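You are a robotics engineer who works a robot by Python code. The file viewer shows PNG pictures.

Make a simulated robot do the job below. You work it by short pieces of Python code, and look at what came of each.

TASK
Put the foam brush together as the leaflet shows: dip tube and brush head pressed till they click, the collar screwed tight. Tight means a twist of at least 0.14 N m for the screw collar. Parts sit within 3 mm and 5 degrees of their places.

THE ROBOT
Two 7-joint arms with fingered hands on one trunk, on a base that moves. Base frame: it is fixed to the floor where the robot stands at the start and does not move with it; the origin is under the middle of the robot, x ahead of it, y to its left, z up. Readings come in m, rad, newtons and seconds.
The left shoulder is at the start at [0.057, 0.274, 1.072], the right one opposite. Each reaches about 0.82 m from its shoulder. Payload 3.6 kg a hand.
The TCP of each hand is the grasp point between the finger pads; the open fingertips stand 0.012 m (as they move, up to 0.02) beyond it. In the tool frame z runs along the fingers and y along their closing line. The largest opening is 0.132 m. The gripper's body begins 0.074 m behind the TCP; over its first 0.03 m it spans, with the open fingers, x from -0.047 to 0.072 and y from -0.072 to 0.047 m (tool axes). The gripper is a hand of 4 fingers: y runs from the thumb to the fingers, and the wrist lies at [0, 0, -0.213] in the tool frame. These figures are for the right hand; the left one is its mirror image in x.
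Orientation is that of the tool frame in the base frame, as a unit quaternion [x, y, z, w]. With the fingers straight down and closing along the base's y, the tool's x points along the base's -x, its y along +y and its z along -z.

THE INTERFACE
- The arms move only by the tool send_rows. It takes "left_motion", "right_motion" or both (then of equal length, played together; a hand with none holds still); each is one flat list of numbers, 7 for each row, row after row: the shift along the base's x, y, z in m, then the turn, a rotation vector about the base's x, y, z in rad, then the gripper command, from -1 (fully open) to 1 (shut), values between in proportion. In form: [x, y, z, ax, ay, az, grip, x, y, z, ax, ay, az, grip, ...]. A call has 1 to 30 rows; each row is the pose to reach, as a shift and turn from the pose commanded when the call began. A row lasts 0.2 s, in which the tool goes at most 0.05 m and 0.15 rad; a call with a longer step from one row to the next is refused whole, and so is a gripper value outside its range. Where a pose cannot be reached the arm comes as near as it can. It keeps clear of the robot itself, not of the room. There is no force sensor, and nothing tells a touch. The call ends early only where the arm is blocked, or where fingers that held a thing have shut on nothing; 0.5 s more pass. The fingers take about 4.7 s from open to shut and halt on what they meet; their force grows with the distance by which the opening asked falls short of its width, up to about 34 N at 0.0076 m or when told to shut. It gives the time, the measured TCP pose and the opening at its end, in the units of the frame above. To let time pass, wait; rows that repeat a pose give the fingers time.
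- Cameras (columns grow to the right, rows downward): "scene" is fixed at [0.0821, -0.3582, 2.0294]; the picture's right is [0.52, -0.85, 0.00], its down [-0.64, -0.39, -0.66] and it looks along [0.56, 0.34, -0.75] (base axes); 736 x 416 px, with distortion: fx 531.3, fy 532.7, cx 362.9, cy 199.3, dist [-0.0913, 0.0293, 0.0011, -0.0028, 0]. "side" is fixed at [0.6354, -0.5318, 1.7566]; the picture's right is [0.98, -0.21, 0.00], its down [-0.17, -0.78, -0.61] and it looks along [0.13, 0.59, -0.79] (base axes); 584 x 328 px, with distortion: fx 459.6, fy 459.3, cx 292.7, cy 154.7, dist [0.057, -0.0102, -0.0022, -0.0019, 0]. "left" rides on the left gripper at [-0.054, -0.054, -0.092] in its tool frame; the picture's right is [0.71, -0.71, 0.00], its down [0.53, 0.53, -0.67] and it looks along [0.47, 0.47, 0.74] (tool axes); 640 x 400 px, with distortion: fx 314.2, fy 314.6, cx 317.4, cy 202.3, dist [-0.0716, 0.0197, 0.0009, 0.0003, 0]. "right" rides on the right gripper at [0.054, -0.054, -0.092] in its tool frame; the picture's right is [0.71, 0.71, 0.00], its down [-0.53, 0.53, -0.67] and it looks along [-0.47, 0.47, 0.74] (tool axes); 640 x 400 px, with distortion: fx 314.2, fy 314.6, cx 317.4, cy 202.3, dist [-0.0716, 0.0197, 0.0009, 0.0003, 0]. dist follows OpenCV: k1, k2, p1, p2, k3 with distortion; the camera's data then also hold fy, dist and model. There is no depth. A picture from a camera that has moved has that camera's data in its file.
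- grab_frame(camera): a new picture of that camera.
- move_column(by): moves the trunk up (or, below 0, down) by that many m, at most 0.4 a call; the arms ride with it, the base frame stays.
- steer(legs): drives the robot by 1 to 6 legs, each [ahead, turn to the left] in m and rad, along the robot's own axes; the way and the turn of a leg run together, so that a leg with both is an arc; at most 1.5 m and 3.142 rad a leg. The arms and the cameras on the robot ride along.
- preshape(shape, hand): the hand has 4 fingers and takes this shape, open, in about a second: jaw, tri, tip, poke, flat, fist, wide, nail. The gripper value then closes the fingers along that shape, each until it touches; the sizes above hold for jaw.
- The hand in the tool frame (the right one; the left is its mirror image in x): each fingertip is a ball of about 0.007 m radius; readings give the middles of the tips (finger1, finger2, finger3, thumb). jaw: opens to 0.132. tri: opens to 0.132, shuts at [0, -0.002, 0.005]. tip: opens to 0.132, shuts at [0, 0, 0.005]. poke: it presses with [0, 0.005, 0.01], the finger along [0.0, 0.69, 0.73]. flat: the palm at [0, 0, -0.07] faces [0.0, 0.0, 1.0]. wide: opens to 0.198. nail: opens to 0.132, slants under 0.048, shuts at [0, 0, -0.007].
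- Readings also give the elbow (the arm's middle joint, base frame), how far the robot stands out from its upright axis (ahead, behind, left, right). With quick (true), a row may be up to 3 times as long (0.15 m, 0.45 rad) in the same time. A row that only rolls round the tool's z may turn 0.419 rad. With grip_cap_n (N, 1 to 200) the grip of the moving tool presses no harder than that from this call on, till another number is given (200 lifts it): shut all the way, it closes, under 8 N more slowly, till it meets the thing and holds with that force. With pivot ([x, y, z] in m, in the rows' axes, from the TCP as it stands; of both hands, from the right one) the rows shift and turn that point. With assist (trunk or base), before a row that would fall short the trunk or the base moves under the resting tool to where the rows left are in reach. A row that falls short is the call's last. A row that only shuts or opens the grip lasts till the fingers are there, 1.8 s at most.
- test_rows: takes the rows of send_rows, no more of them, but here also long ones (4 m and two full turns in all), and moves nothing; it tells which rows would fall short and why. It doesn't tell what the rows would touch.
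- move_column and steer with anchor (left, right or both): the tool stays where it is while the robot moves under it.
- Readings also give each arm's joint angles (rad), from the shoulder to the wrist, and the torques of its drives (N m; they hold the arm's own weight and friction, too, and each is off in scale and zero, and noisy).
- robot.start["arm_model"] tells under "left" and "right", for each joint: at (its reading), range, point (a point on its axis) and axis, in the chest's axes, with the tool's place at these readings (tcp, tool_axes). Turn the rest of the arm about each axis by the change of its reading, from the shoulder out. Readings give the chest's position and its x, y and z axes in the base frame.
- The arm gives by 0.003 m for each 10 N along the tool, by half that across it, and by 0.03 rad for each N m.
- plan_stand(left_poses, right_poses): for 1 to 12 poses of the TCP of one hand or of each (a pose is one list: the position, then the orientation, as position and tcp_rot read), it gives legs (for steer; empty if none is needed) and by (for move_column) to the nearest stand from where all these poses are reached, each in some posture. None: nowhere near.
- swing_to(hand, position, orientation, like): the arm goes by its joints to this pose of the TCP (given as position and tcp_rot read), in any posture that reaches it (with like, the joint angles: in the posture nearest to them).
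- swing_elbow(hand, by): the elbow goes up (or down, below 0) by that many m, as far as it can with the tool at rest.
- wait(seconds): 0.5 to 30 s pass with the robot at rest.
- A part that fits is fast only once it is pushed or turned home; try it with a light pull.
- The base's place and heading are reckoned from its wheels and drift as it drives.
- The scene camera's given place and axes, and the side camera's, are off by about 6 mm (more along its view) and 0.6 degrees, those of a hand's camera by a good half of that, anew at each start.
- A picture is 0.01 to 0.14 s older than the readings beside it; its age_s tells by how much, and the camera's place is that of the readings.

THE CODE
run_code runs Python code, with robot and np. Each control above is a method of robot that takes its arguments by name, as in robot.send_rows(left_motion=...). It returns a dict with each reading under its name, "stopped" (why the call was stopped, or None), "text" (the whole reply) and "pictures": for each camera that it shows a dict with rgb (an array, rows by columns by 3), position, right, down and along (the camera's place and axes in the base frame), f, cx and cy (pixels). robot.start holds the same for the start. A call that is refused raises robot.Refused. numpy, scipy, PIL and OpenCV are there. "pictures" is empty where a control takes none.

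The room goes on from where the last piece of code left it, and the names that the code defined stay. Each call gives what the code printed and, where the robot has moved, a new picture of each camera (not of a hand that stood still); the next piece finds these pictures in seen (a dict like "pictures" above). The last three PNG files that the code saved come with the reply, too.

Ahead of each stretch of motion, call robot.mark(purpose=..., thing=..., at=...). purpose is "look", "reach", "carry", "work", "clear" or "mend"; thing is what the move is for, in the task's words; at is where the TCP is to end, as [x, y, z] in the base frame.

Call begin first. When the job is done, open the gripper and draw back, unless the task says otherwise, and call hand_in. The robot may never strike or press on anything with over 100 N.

Request:
begin()

```text
The code runs in /workdir/runs/start0.
t: 0.0
left_position: [0.4499, 0.14, 1.1367]
left_tcp_rot: [0.001, 1.0, 0.0, -0.001]
left_width: 0.132
left_shape: jaw
left_fingertips: [[-0.073, 0.0001, 0.0056], [0.0002, 0.0725, 0.0049], [0.0728, 0.0004, 0.0048], [-0.0003, -0.0737, 0.0043]]
left_joint angles: [2.009, 0.82, -1.072, 1.379, -1.161, 2.011, -0.422]
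left_joint torques: [13.54, 2.8, 3.41, -1.44, -0.23, 0.03, 0.07]
left_elbow: [0.3179, 0.3611, 1.2184]
right_position: [0.412, -0.2507, 1.1712]
right_tcp_rot: [0.0, 1.0, -0.001, -0.001]
right_width: 0.1318
right_shape: jaw
right_fingertips: [[0.071, 0.0003, 0.0045], [-0.0008, 0.0722, 0.0051], [-0.0717, -0.0003, 0.0051], [0.0, -0.0726, 0.0049]]
right_joint angles: [2.15, 1.176, -1.267, 1.531, 2.159, -2.011, -0.593]
right_joint torques: [11.05, 1.76, 4.15, -1.87, 0.16, -0.12, -0.07]
right_elbow: [0.2477, -0.4475, 1.2441]
trunk travel left (down, up): [-0.324, 0.352]
robot x, y, heading: [0.0023, 0.0009, 0.003]
stands out: [0.531, 0.254, 0.433, 0.514]
chest position: [0.0178, -0.0004, 1.0482]
chest axes: [[0.9968, 0.0, -0.0795], [0.0, 1.0, 0.0], [0.0795, 0.0, 0.9968]]
at 0 s; pictures: scene, right, left, side
```

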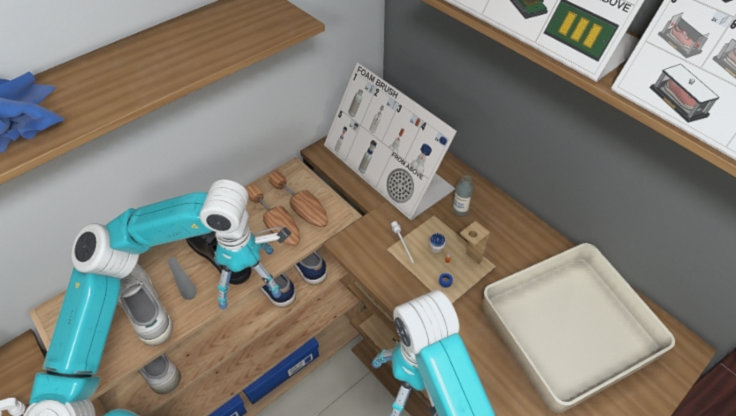

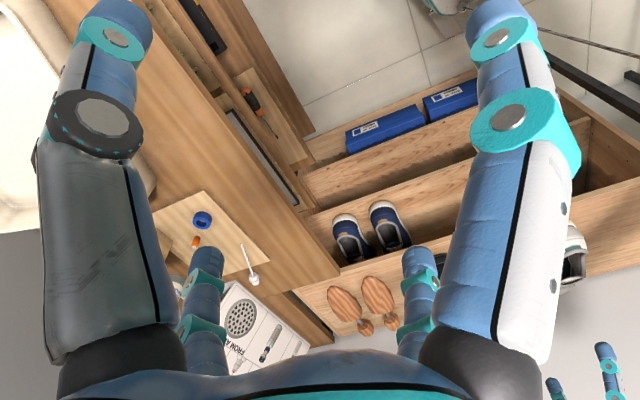

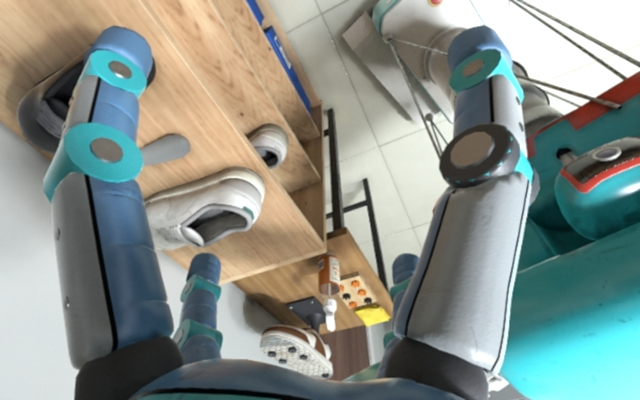

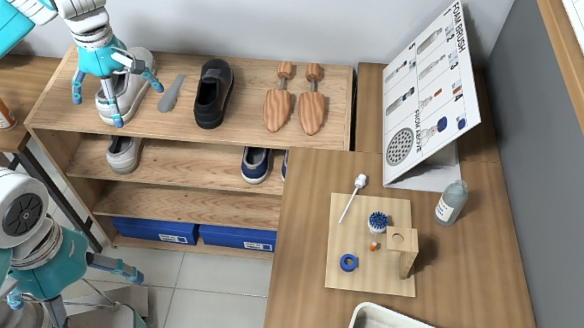

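```python
import numpy as np, cv2
from PIL import Image
print(robot.start.keys())
print(robot.start['arm_model'])
P=robot.start['pictures']
for k,v in P.items(): print(k,{a:(b if a!='rgb' else b.shape) for a,b in v.items()})
def crop(p,x0,y0,x1,y1,s,name):
    im=p['rgb'][y0:y1,x0:x1]
    im=cv2.resize(im,None,fx=s,fy=s,interpolation=cv2.INTER_CUBIC)
    Image.fromarray(im).save(name)
crop(P['scene'],315,55,475,225,6,'a.png')
crop(P['side'],370,0,490,190,6,'b.png')
crop(P['side'],315,160,480,305,7,'c.png')
```

```text
dict_keys(['stopped', 'text', 't', 'left_position', 'left_tcp_rot', 'left_width', 'left_shape', 'left_fingertips', 'left_joint angles', 'left_joint torques', 'left_elbow', 'right_position', 'right_tcp_rot', 'right_width', 'right_shape', 'right_fingertips', 'right_joint angles', 'right_joint torques', 'right_elbow', 'trunk travel left (down, up)', 'robot x, y, heading', 'stands out', 'chest position', 'chest axes', 'pictures', 'arm_model'])
{'left': {'at': [2.0094, 0.81996, -1.07163, 1.37951, -1.15995, 2.01079, -0.42324], 'range': [[-1.15192, 2.96706], [-0.40143, 2.56563], [-2.56563, 2.56563], [0.03491, 2.51327], [-2.86234, 2.86234], [-2.00713, 2.00713], [-3.00197, 3.00197]], 'point': [[0.0189, 0.2146, 0.0014], [0.037, 0.2742, 0.0288], [0.1105, 0.3084, 0.0756], [0.2876, 0.3617, 0.1954], [0.3401, 0.3012, 0.2495], [0.4061, 0.1397, 0.3385], [0.4105, 0.1397, 0.2837]], 'axis': [[0.0003, -0.9553, -0.2955], [-0.4255, -0.2675, 0.8645], [-0.7852, -0.3657, -0.4997], [0.5889, -0.1918, -0.7851], [-0.3371, 0.8246, -0.4543], [0.9086, 0.4113, 0.0723], [-0.0795, 0.0002, 0.9968]], 'slides': [False, False, False, False, False, False, False], 'tcp': [0.423, 0.1397, 0.1263], 'tool_axes': [[-0.9968, -0.0006, -0.0795], [-0.0006, 1.0, -0.0002], [0.0795, -0.0002, -0.9968]]}, 'right':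 {'at': [2.15077, 1.17618, -1.26746, 1.52996, 2.15827, -2.01114, -0.59411], 'range': [[-1.15192, 2.96706], [-0.40143, 2.56563], [-2.56563, 2.56563], [0.03491, 2.51327], [-2.86234, 2.86234], [-2.00713, 2.00713], [-3.00197, 3.00197]], 'point': [[0.0189, -0.2146, 0.0014], [0.0357, -0.2734, 0.0312], [0.0857, -0.3324, 0.0839], [0.2156, -0.4474, 0.2196], [0.2741, -0.3976, 0.2784], [0.3662, -0.2508, 0.3695], [0.3706, -0.2508, 0.3146]], 'axis': [[-0.0003, -0.9553, 0.2955], [0.5487, -0.2472, -0.7986], [0.5349, -0.6303, 0.5627], [-0.7156, 0.016, 0.6983], [0.4707, 0.7497, 0.4652], [0.8262, -0.5595, 0.0658], [0.0794, 0.0001, -0.9968]], 'slides': [False, False, False, False, False, False, False], 'tcp': [0.3832, -0.2508, 0.1573], 'tool_axes': [[-0.9968, -0.0003, -0.0794], [-0.0003, 1.0, 0.0], [0.0794, 0.0001, -0.9968]]}}
scene {'position': array([ 0.0821, -0.3582,  2.0294]), 'right': array([ 0.5187, -0.8549,  0.    ]), 'down': array([-0.6437, -0.3905, -0.6582]), 'along': array([ 0.5627,  0.3414, -0.7529]), 'f': 531.3, 'cx': 362.9, 'cy': 199.3, 'fy': 532.7, 'dist': array([-0.0913,  0.0293,  0.0011, -0.0028,  0.    ]), 'model': 'radial', 'age_s': 0.11, 'rgb': (416, 736, 3)}
right {'position': array([ 0.3587, -0.3053,  1.2635]), 'right': array([-7.069e-01,  7.073e-01,  4.000e-04]), 'down': array([0.5268, 0.5261, 0.6676]), 'along': array([ 0.472 ,  0.472 , -0.7446]), 'f': 314.2, 'cx': 317.4, 'cy': 202.3, 'fy': 314.6, 'dist': array([-0.0716,  0.0197,  0.0009,  0.0003,  0.    ]), 'model': 'radial', 'age_s': 0.135, 'rgb': (400, 640, 3)}
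left {'position': array([0.5051, 0.0861, 1.2276]), 'right': array([-0.7067, -0.7076,  0.0022]), 'down': array([-0.5252,  0.5265,  0.6686]), 'along': array([-0.4742,  0.4713, -0.7437]), 'f': 314.2, 'cx': 317.4, 'cy': 202.3, 'fy': 314.6, 'dist': array([-0.0716,  0.0197,  0.0009,  0.0003,  0.    ]), 'model': 'radial', 'age_s': 0.117, 'rgb': (400, 640, 3)}
side {'position': array([ 0.6354, -0.5318,  1.7566]), 'right': array([ 0.9768, -0.214 ,  0.    ]), 'down': array([-0.17  , -0.776 , -0.6074]), 'along': array([ 0.13  ,  0.5933, -0.7944]), 'f': 459.6, 'cx': 292.7, 'cy': 154.7, 'fy': 459.3, 'dist': array([ 0.057 , -0.0102, -0.0022, -0.0019,  0.    ]), 'model': 'radial', 'age_s': 0.127, 'rgb': (328, 584, 3)}
at 0 s; pictures: a.png, b.png, c.png
```

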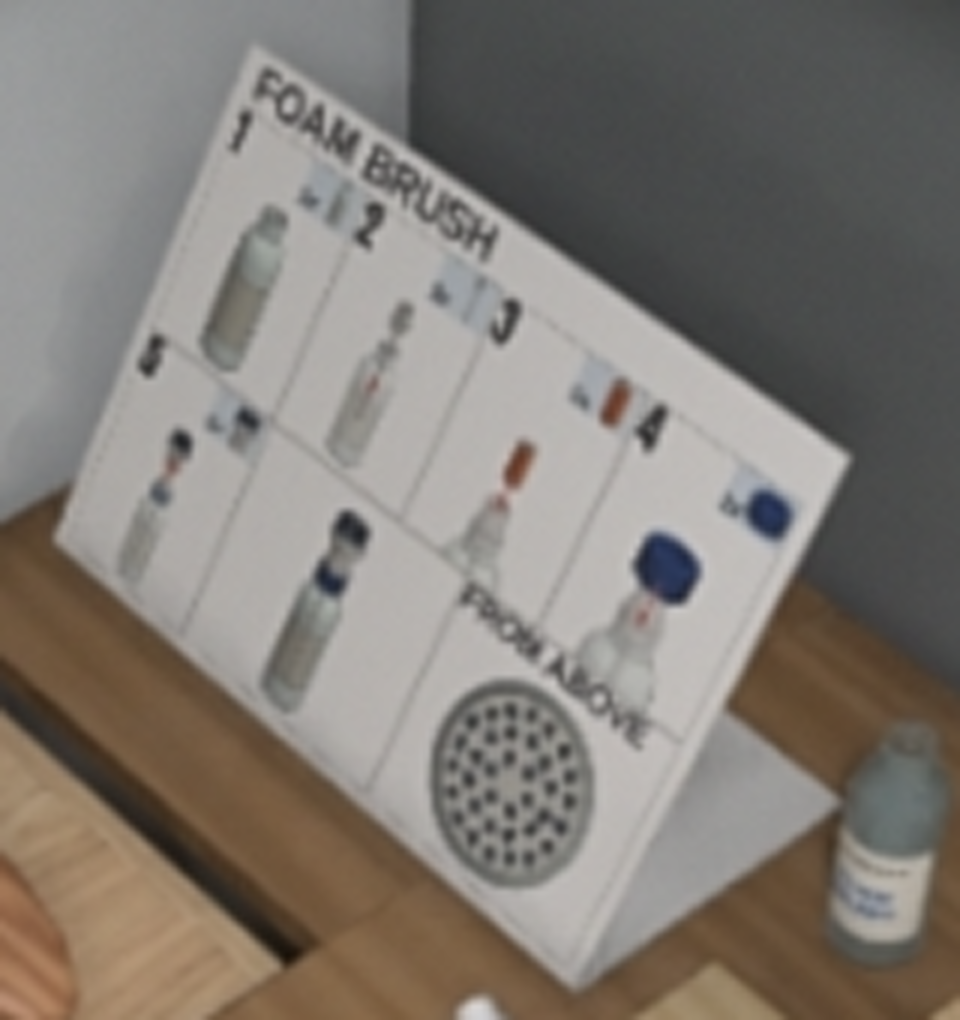

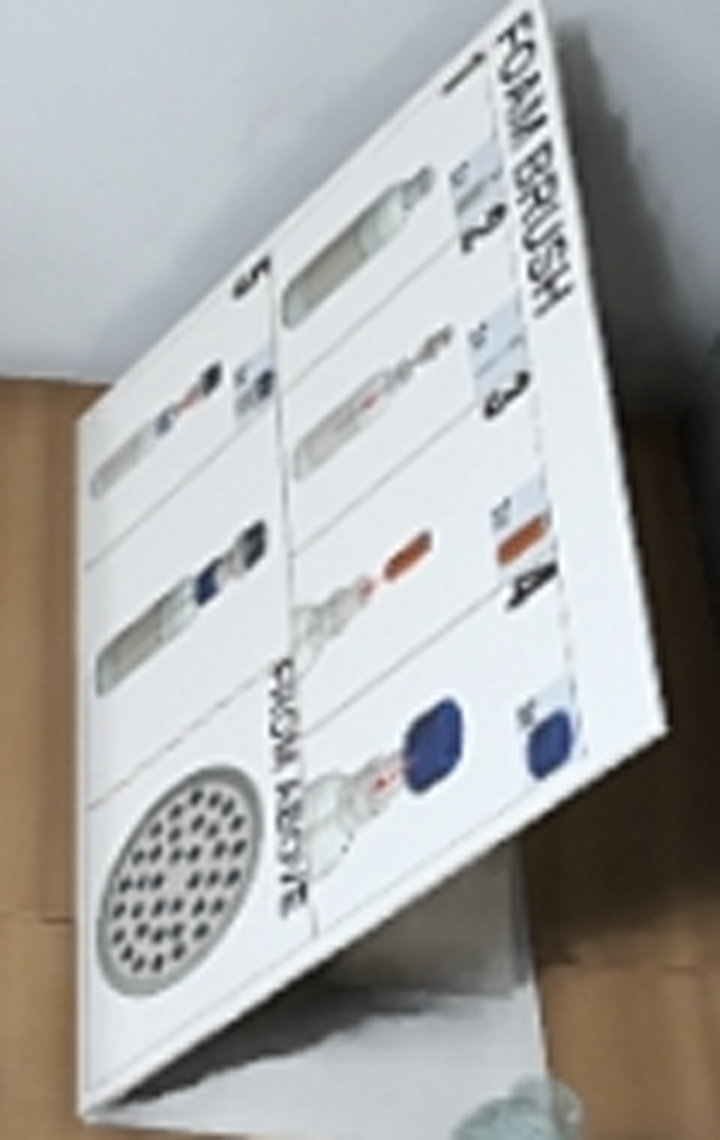

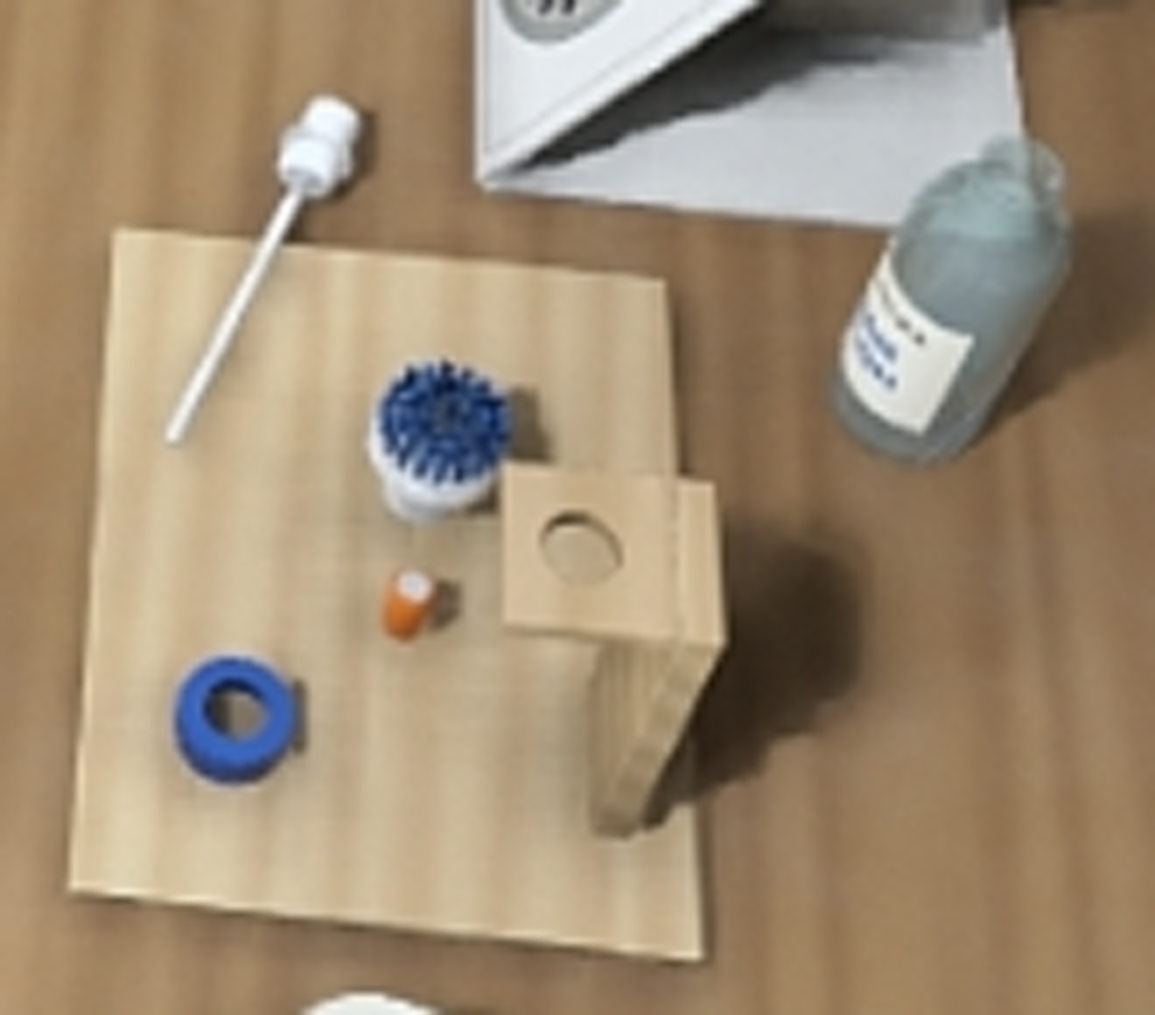

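```python
def avg(cam,n=8):
    L=[];p=None
    for i in range(n):
        r=robot.grab_frame(camera=cam); p=r['pictures'][cam]; L.append(p['rgb'].astype(np.float32))
    p=dict(p); p['rgb']=np.clip(np.mean(L,0)+.5,0,255).astype(np.uint8); p['flt']=np.mean(L,0)
    return p
S0=avg('scene',10); D0=avg('side',10); R0=avg('right',6)
def crop(p,x0,y0,x1,y1,s,name,grid=None):
    im=p['rgb'][y0:y1,x0:x1]
    im=cv2.resize(im,None,fx=s,fy=s,interpolation=cv2.INTER_LANCZOS4).copy()
    if grid:
        for x in range((x0//grid+1)*grid,x1,grid):
            X=int((x-x0+.5)*s); cv2.line(im,(X,0),(X,8),(255,0,0),1); cv2.putText(im,str(x),(X-12,20),0,.4,(255,0,0),1)
        for y in range((y0//grid+1)*grid,y1,grid):
            Y=int((y-y0+.5)*s); cv2.line(im,(0,Y),(8,Y),(255,0,0),1); cv2.putText(im,str(y),(10,Y+4),0,.4,(255,0,0),1)
    Image.fromarray(im).save(name)
def K(p): return np.array([[p['f'],0,p['cx']],[0,p['fy'],p['cy']],[0,0,1.]])
def Rm(p): return np.stack([p['right'],p['down'],p['along']],1)
def ray(p,uv):
    n=cv2.undistortPointsIter(np.array([[uv]],float),K(p),np.array(p['dist']),None,None,(3,50,1e-9))[0,0]
    d=Rm(p)@np.array([n[0],n[1],1]); return np.array(p['position']),d/np.linalg.norm(d)
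def proj(p,X):
    X=np.atleast_2d(X); c=(X-p['position'])@Rm(p)
    return cv2.projectPoints(c.astype(float),np.zeros(3),np.zeros(3),K(p),np.array(p['dist']))[0][:,0]
def tri(*obs):
    A=np.zeros((3,3));b=np.zeros(3);rs=[]
    for p,uv in obs:
        o,d=ray(p,uv);M=np.eye(3)-np.outer(d,d);A+=M;b+=M@o;rs.append((o,M))
    X=np.linalg.solve(A,b);return X,[round(float(np.linalg.norm(M@(X-o))),4) for o,M in rs]
def onz(p,uv,z):
    o,d=ray(p,uv);return o+d*(z-o[2])/d[2]
np.set_printoptions(precision=4,suppress=True)
src=np.float32([[315+252/6-.5,55+42/6-.5],[315+852/6-.5,55+460/6-.5],[315+577/6-.5,55+990/6-.5],[315+53/6-.5,55+543/6-.5]])
H=cv2.getPerspectiveTransform(src,np.float32([[0,0],[1300,0],[1300,900],[0,900]]))
Image.fromarray(cv2.warpPerspective(S0['rgb'],H,(1300,900),flags=cv2.INTER_LANCZOS4)).save('a.png')
crop(S0,380,165,505,310,8,'b.png',10)
crop(D0,315,160,480,305,7,'c.png',10)
```

```text
at 0 s; pictures: a.png, b.png, c.png
```

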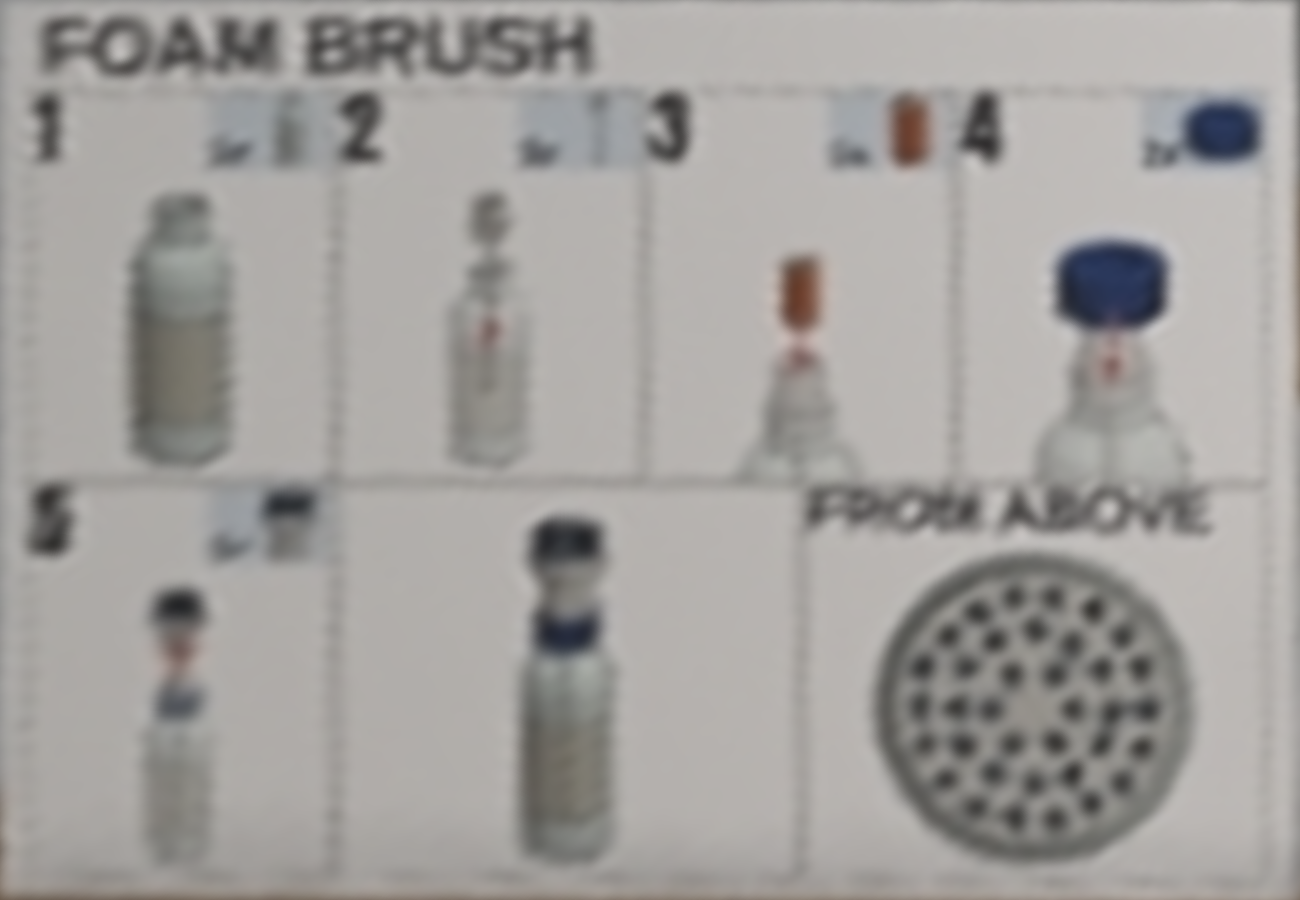

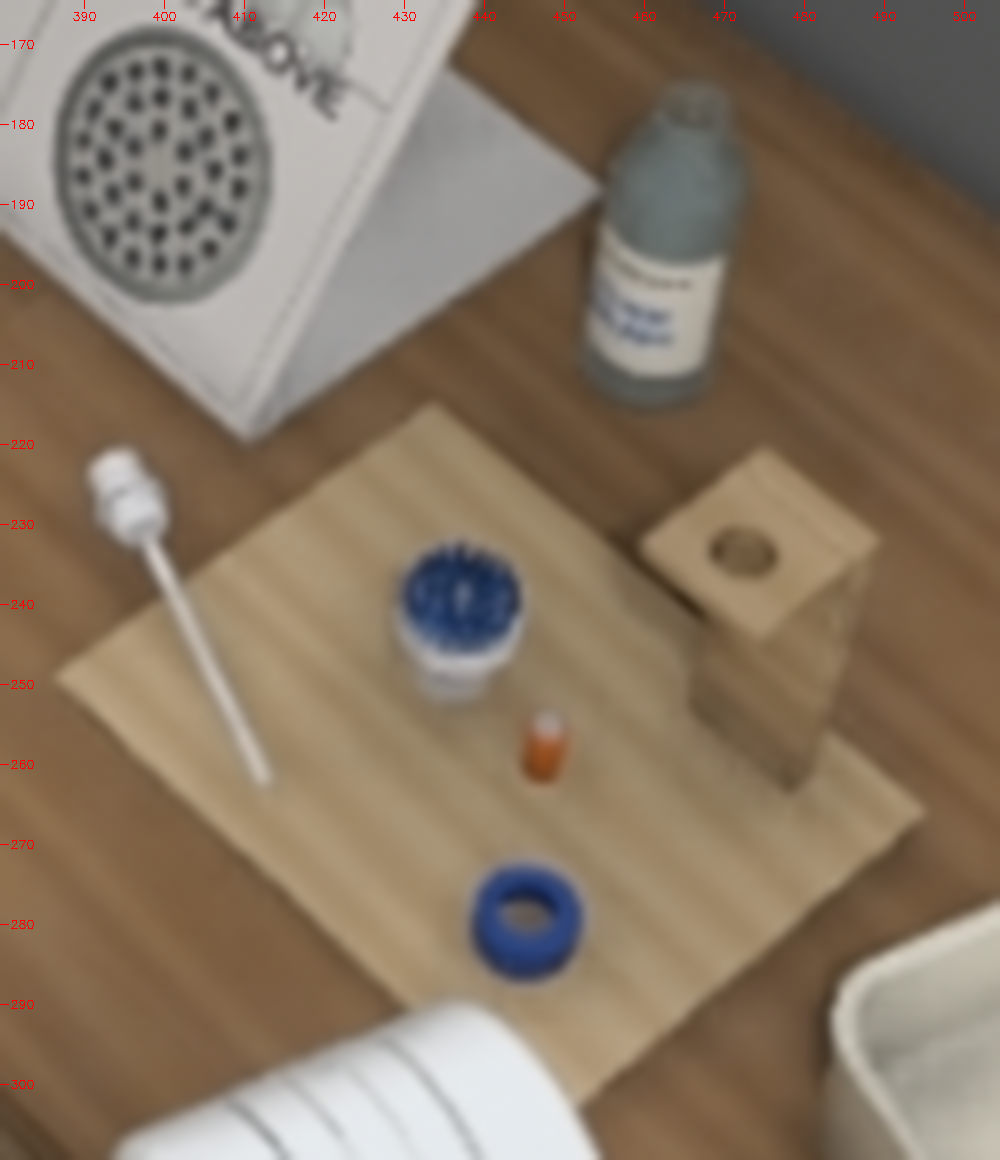

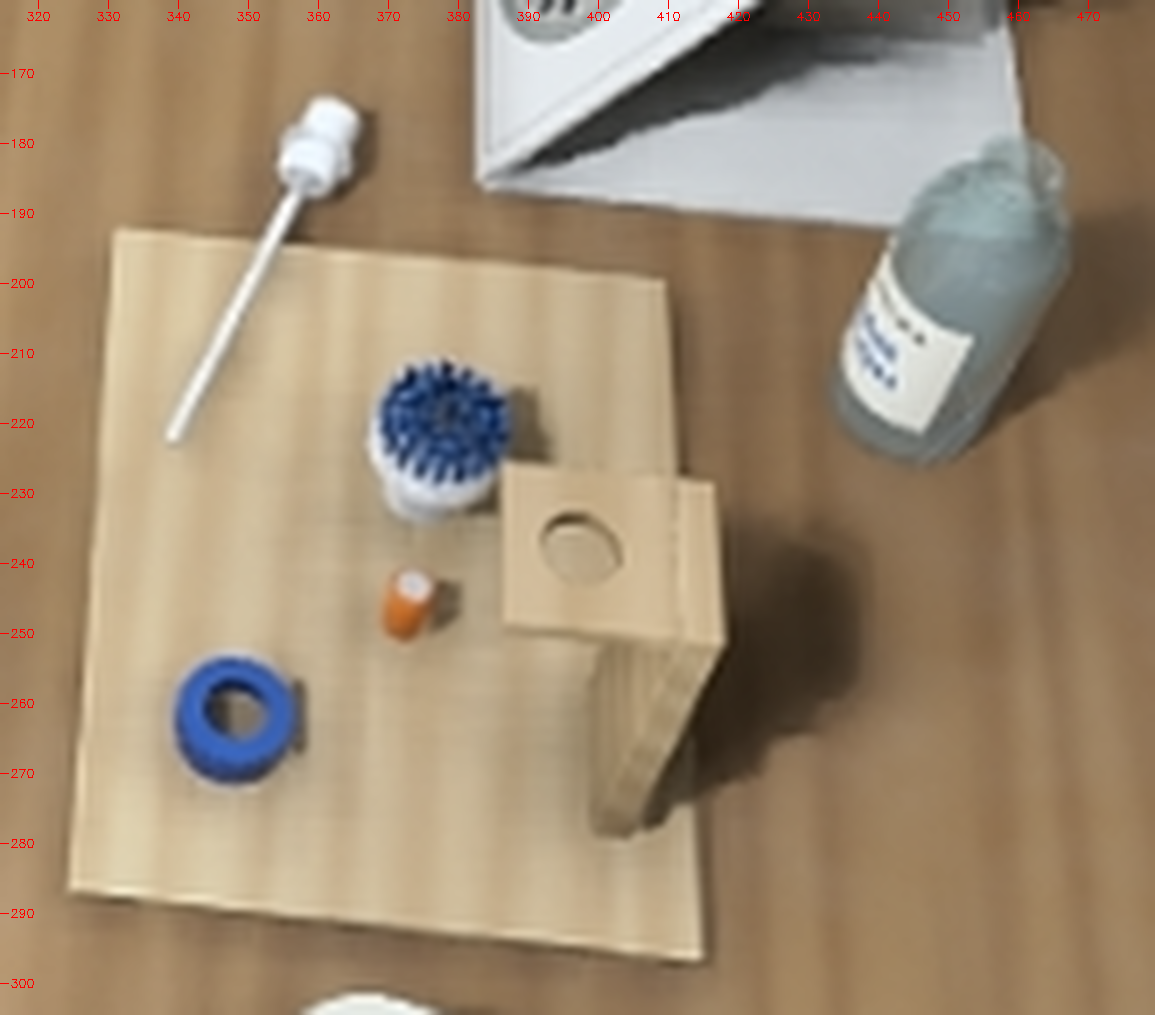

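```python
s=lambda x,y:(380+x/8-.5,165+y/8-.5)
d=lambda x,y:(315+x/7-.5,160+y/7-.5)
pts={'matNL':(s(55,678),d(115,230)),'matFL':(s(435,402),d(665,280)),'matFR':(s(926,810),d(704,960)),
'tubetip':(s(265,783),d(172,440)),'tubetop':(s(112,462),d(333,110)),'tubeneck':(s(148,540),d(302,185)),
'orange top':(s(549,722),d(414,584)),'collar top':(s(527,908),d(236,710)),'brush top':(s(462,595),d(445,417)),
'hole':(s(744,552),d(581,548)),'st1':(s(640,545),d(503,461)),'st2':(s(765,449),d(715,482)),'st3':(s(880,541),d(725,644)),'st4':(s(757,637),d(503,624)),
'stfoot':(s(795,793),d(612,835)),
'bottle top':(s(692,103),d(1022,172)),'leaf corner':(s(248,442),d(482,189)),'bottle bot':(s(648,360),d(908,400)),
'leaf TR':((315+852/6-.5,55+460/6-.5),(370+668/6-.5,730/6-.5)),'leaf BL':((315+53/6-.5,55+543/6-.5),(370+77/6-.5,420/6-.5))}
for k,(a,b) in pts.items(): print(k,*tri((S0,a),(D0,b)))
crop(R0,140,170,330,380,5,'a.png',10)
crop(S0,0,0,736,416,2,'b.png',50)
crop(D0,0,0,584,328,2.5,'c.png',50)
```

```text
matNL [0.8535 0.0327 0.8298] [0.0025, 0.0025]
matFL [ 1.028  -0.0277  0.8347] [0.0037, 0.0037]
matFR [ 0.9514 -0.2505  0.8399] [0.0029, 0.0029]
tubetip [ 0.8494 -0.0517  0.8343] [0.0028, 0.0028]
tubetop [0.938  0.0576 0.8417] [0.0031, 0.0031]
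tubeneck [0.9193 0.0327 0.8354] [0.002, 0.002]
orange top [ 0.9012 -0.1299  0.8635] [0.0032, 0.0032]
collar top [ 0.8389 -0.153   0.8518] [0.0029, 0.0029]
brush top [ 0.9247 -0.0839  0.8764] [0.0026, 0.0026]
hole [ 0.9178 -0.1759  0.9686] [0.0035, 0.0035]
st1 [ 0.9072 -0.145   0.9644] [0.0027, 0.0027]
st2 [ 0.961  -0.1644  0.9673] [0.0031, 0.0031]
st3 [ 0.9448 -0.211   0.9686] [0.003, 0.003]
st4 [ 0.8897 -0.1927  0.9684] [0.0034, 0.0034]
stfoot [ 0.9411 -0.2076  0.8319] [0.0021, 0.0021]
bottle top [ 1.0922 -0.0819  0.9617] [0.0056, 0.0056]
leaf corner [0.9837 0.0254 0.8251] [0.0033, 0.0033]
bottle bot [ 1.0906 -0.0854  0.8302] [0.0038, 0.0038]
leaf TR [ 1.1268 -0.0194  1.0781] [0.004, 0.004]
leaf BL [1.119  0.424  0.8209] [0.0022, 0.0022]
at 0 s; pictures: a.png, b.png, c.png
```

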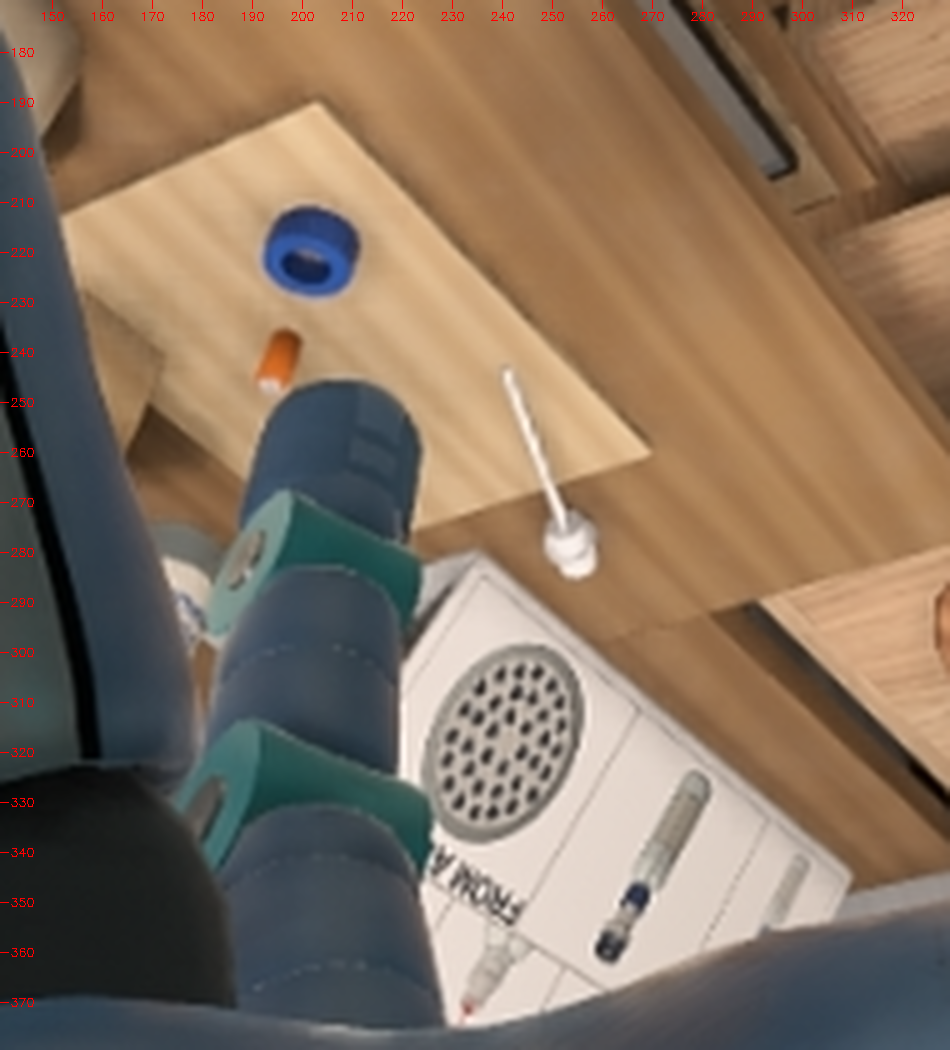

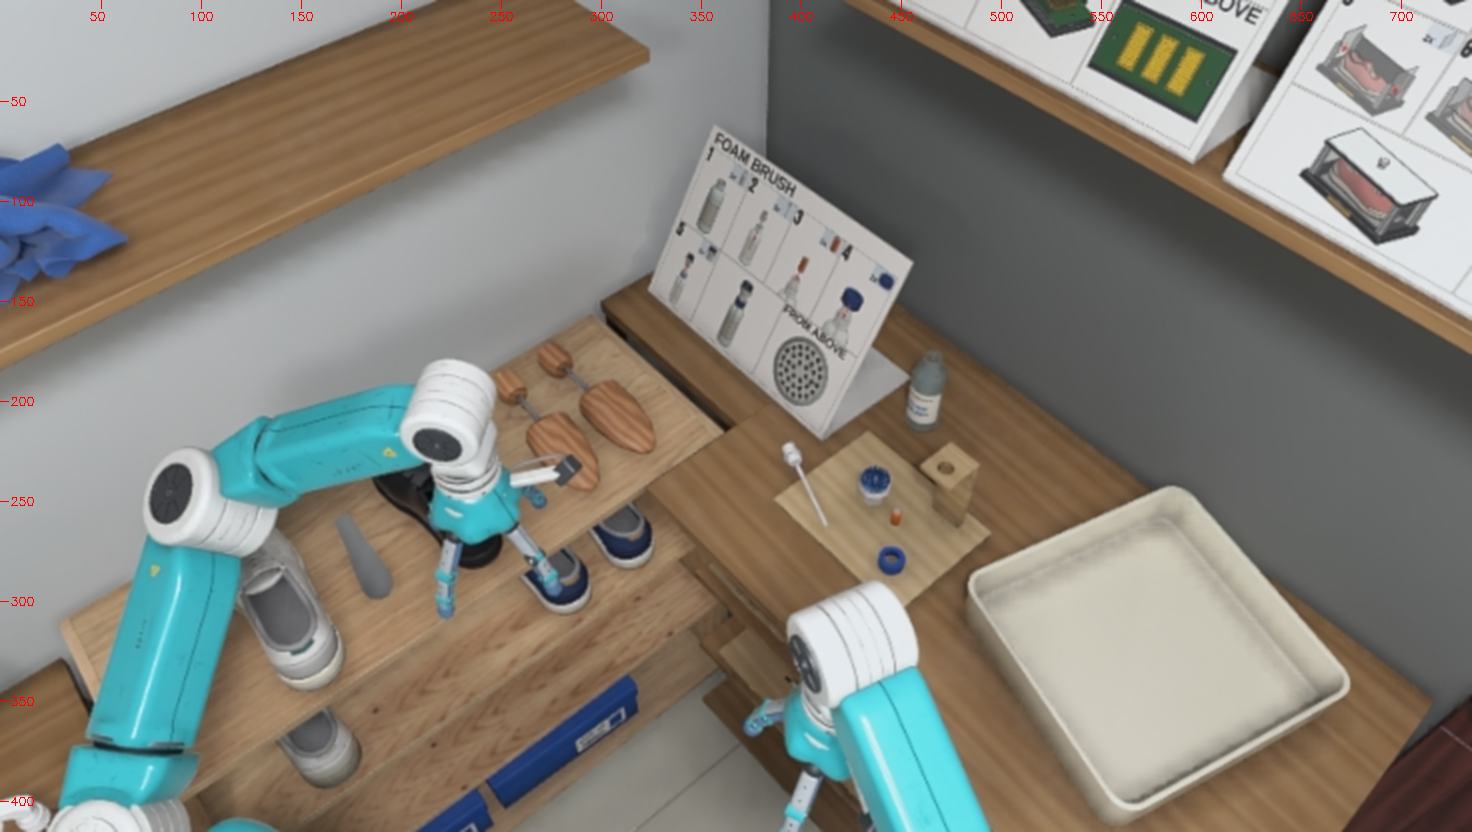

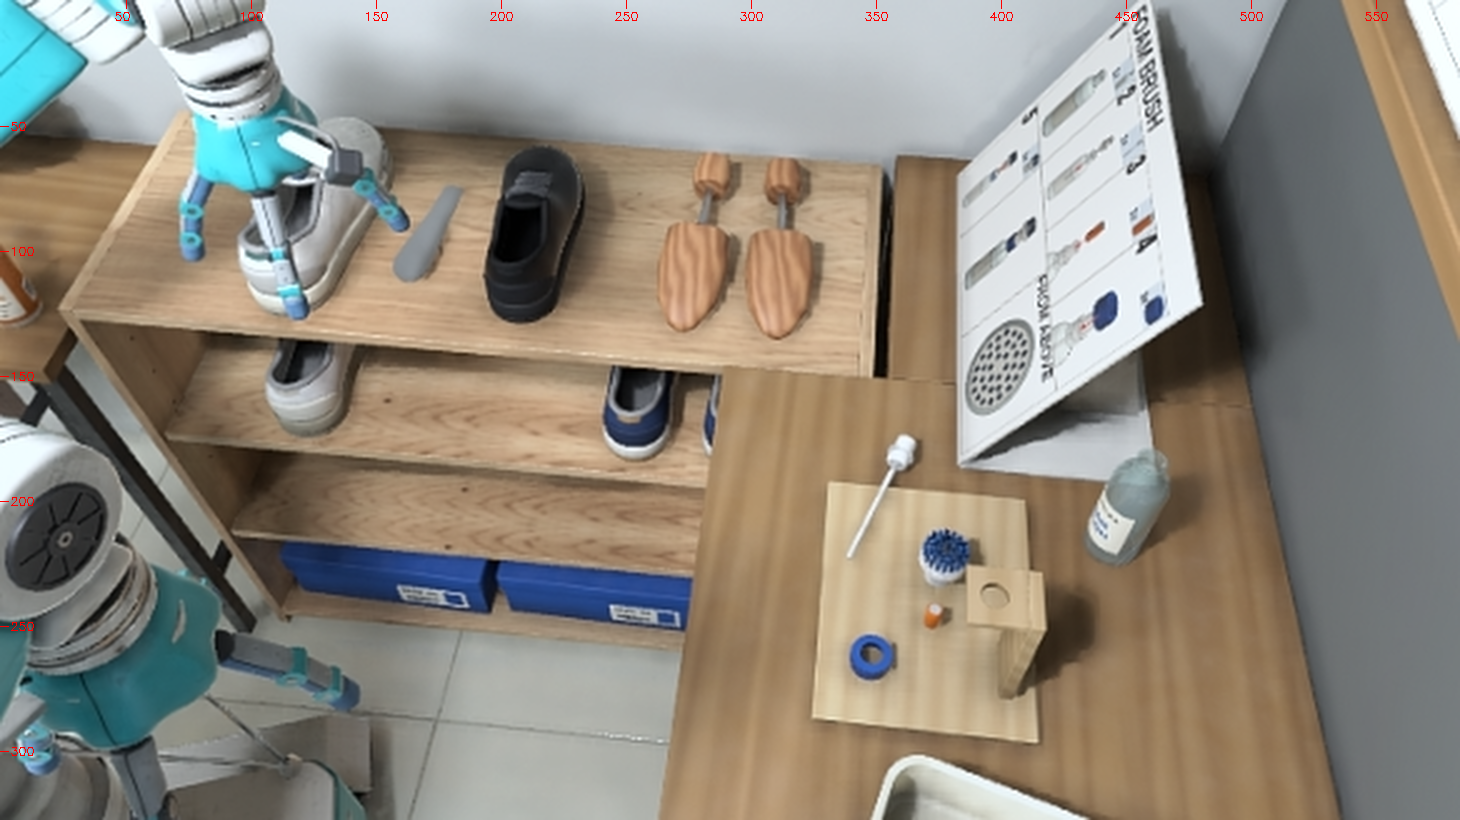

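```python
th=np.arctan2(-0.0277-0.0327,1.028-0.8535); print(np.degrees(th))
U=np.array([np.cos(th),np.sin(th),0]);V=np.array([-np.sin(th),np.cos(th),0]);Z=np.array([0,0,1.])
uv=lambda X:np.array([X@U,X@V,X[2]])
s2=lambda x,y:(x/2-.5,y/2-.5); d2=lambda x,y:(x/2.5-.5,y/2.5-.5)
for k,(a,b) in {'table FL corner':(s2(645,485),d2(724,367)),'rack NL':(s2(60,622),d2(182,115)),'rack far':(s2(592,315),d2(881,165)),'tray corner':(s2(972,575),d2(910,760)),'table back':(s2(602,302),d2(896,156))}.items():
    X,e=tri((S0,a),(D0,b));print(k,X,uv(X),e)
for k,b in {'edge1':d2(724,367),'edge2':d2(660,815),'rackfront':d2(62,310),'rackfront2':d2(700,366),'back':d2(1252,405)}.items(): print(k,uv(onz(D0,b,.828)))
for k,b in {'rackfoot':d2(285,620),'rackfoot2':d2(682,648),'foot':d2(370,716),'foot2':d2(372,790)}.items(): print(k,onz(D0,b,0),uv(onz(D0,b,0)),onz(D0,b,.1))
# shelf front edge over the table
for z in [1.2,1.25,1.3,1.35,1.4,1.45]:
    print(z,uv(onz(S0,s2(850,0),z)),uv(onz(S0,s2(1470,345),z)),uv(onz(D0,d2(1342,0),z)),uv(onz(D0,d2(1458,335),z)),'| left shelf',uv(onz(S0,s2(648,58),z)))
L0=avg('left',4)
crop(L0,300,0,640,330,3,'a.png',20)
crop(R0,0,0,640,400,2,'b.png',50)
crop(D0,0,230,180,328,6,'c.png',10)
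```

```text
-19.09236426400753
table FL corner [0.7884 0.2042 0.816 ] [0.6782 0.4508 0.816 ] [0.004, 0.004]
rack NL [0.205  0.7663 0.7881] [-0.0569  0.7912  0.7881] [0.0002, 0.0002]
rack far [1.0469 0.4886 0.7938] [0.8295 0.8042 0.7938] [0.0017, 0.0017]
tray corner [ 0.8311 -0.261   0.9053] [0.8708 0.0252 0.9053] [0.0045, 0.0045]
table back [1.0591 0.474  0.8195] [0.8458 0.7943 0.8195] [0.0026, 0.0026]
edge1 [0.6787 0.4364 0.828 ]
edge2 [ 0.684  -0.0176  0.828 ]
rackfront [-0.0198  0.4292  0.828 ]
rackfront2 [0.654  0.4348 0.828 ]
back [1.2078 0.4493 0.828 ]
rackfoot [0.0977 0.466  0.    ] [-0.0601  0.4723  0.    ] [0.1283 0.4092 0.1   ]
rackfoot2 [0.7267 0.2739 0.    ] [0.5971 0.4965 0.    ] [0.7215 0.228  0.1   ]
foot [0.2293 0.2686 0.    ] [0.1288 0.3288 0.    ] [0.2524 0.223  0.1   ]
foot2 [0.23   0.1512 0.    ] [0.1679 0.2181 0.    ] [0.2531 0.1123 0.1   ]
1.2 [1.3415 0.7656 1.2   ] [ 1.3642 -0.2311  1.2   ] [1.1634 0.5726 1.2   ] [1.1666 0.221  1.2   ] | left shelf [0.9914 0.8289 1.2   ]
1.25 [1.2724 0.7006 1.25  ] [ 1.2937 -0.2359  1.25  ] [1.1285 0.4947 1.25  ] [1.1313 0.1747 1.25  ] | left shelf [0.9434 0.7601 1.25  ]
1.3 [1.2032 0.6357 1.3   ] [ 1.2232 -0.2408  1.3   ] [1.0935 0.4168 1.3   ] [1.0961 0.1284 1.3   ] | left shelf [0.8954 0.6914 1.3   ]
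1.35 [1.1341 0.5708 1.35  ] [ 1.1527 -0.2456  1.35  ] [1.0586 0.3389 1.35  ] [1.0609 0.082  1.35  ] | left shelf [0.8474 0.6226 1.35  ]
1.4 [1.065  0.5058 1.4   ] [ 1.0822 -0.2505  1.4   ] [1.0236 0.261  1.4   ] [1.0256 0.0357 1.4   ] | left shelf [0.7993 0.5538 1.4   ]
1.45 [0.9959 0.4409 1.45  ] [ 1.0117 -0.2554  1.45  ] [0.9887 0.1831 1.45  ] [ 0.9904 -0.0106  1.45  ] | left shelf [0.7513 0.4851 1.45  ]
at 0 s; pictures: a.png, b.png, c.png
```

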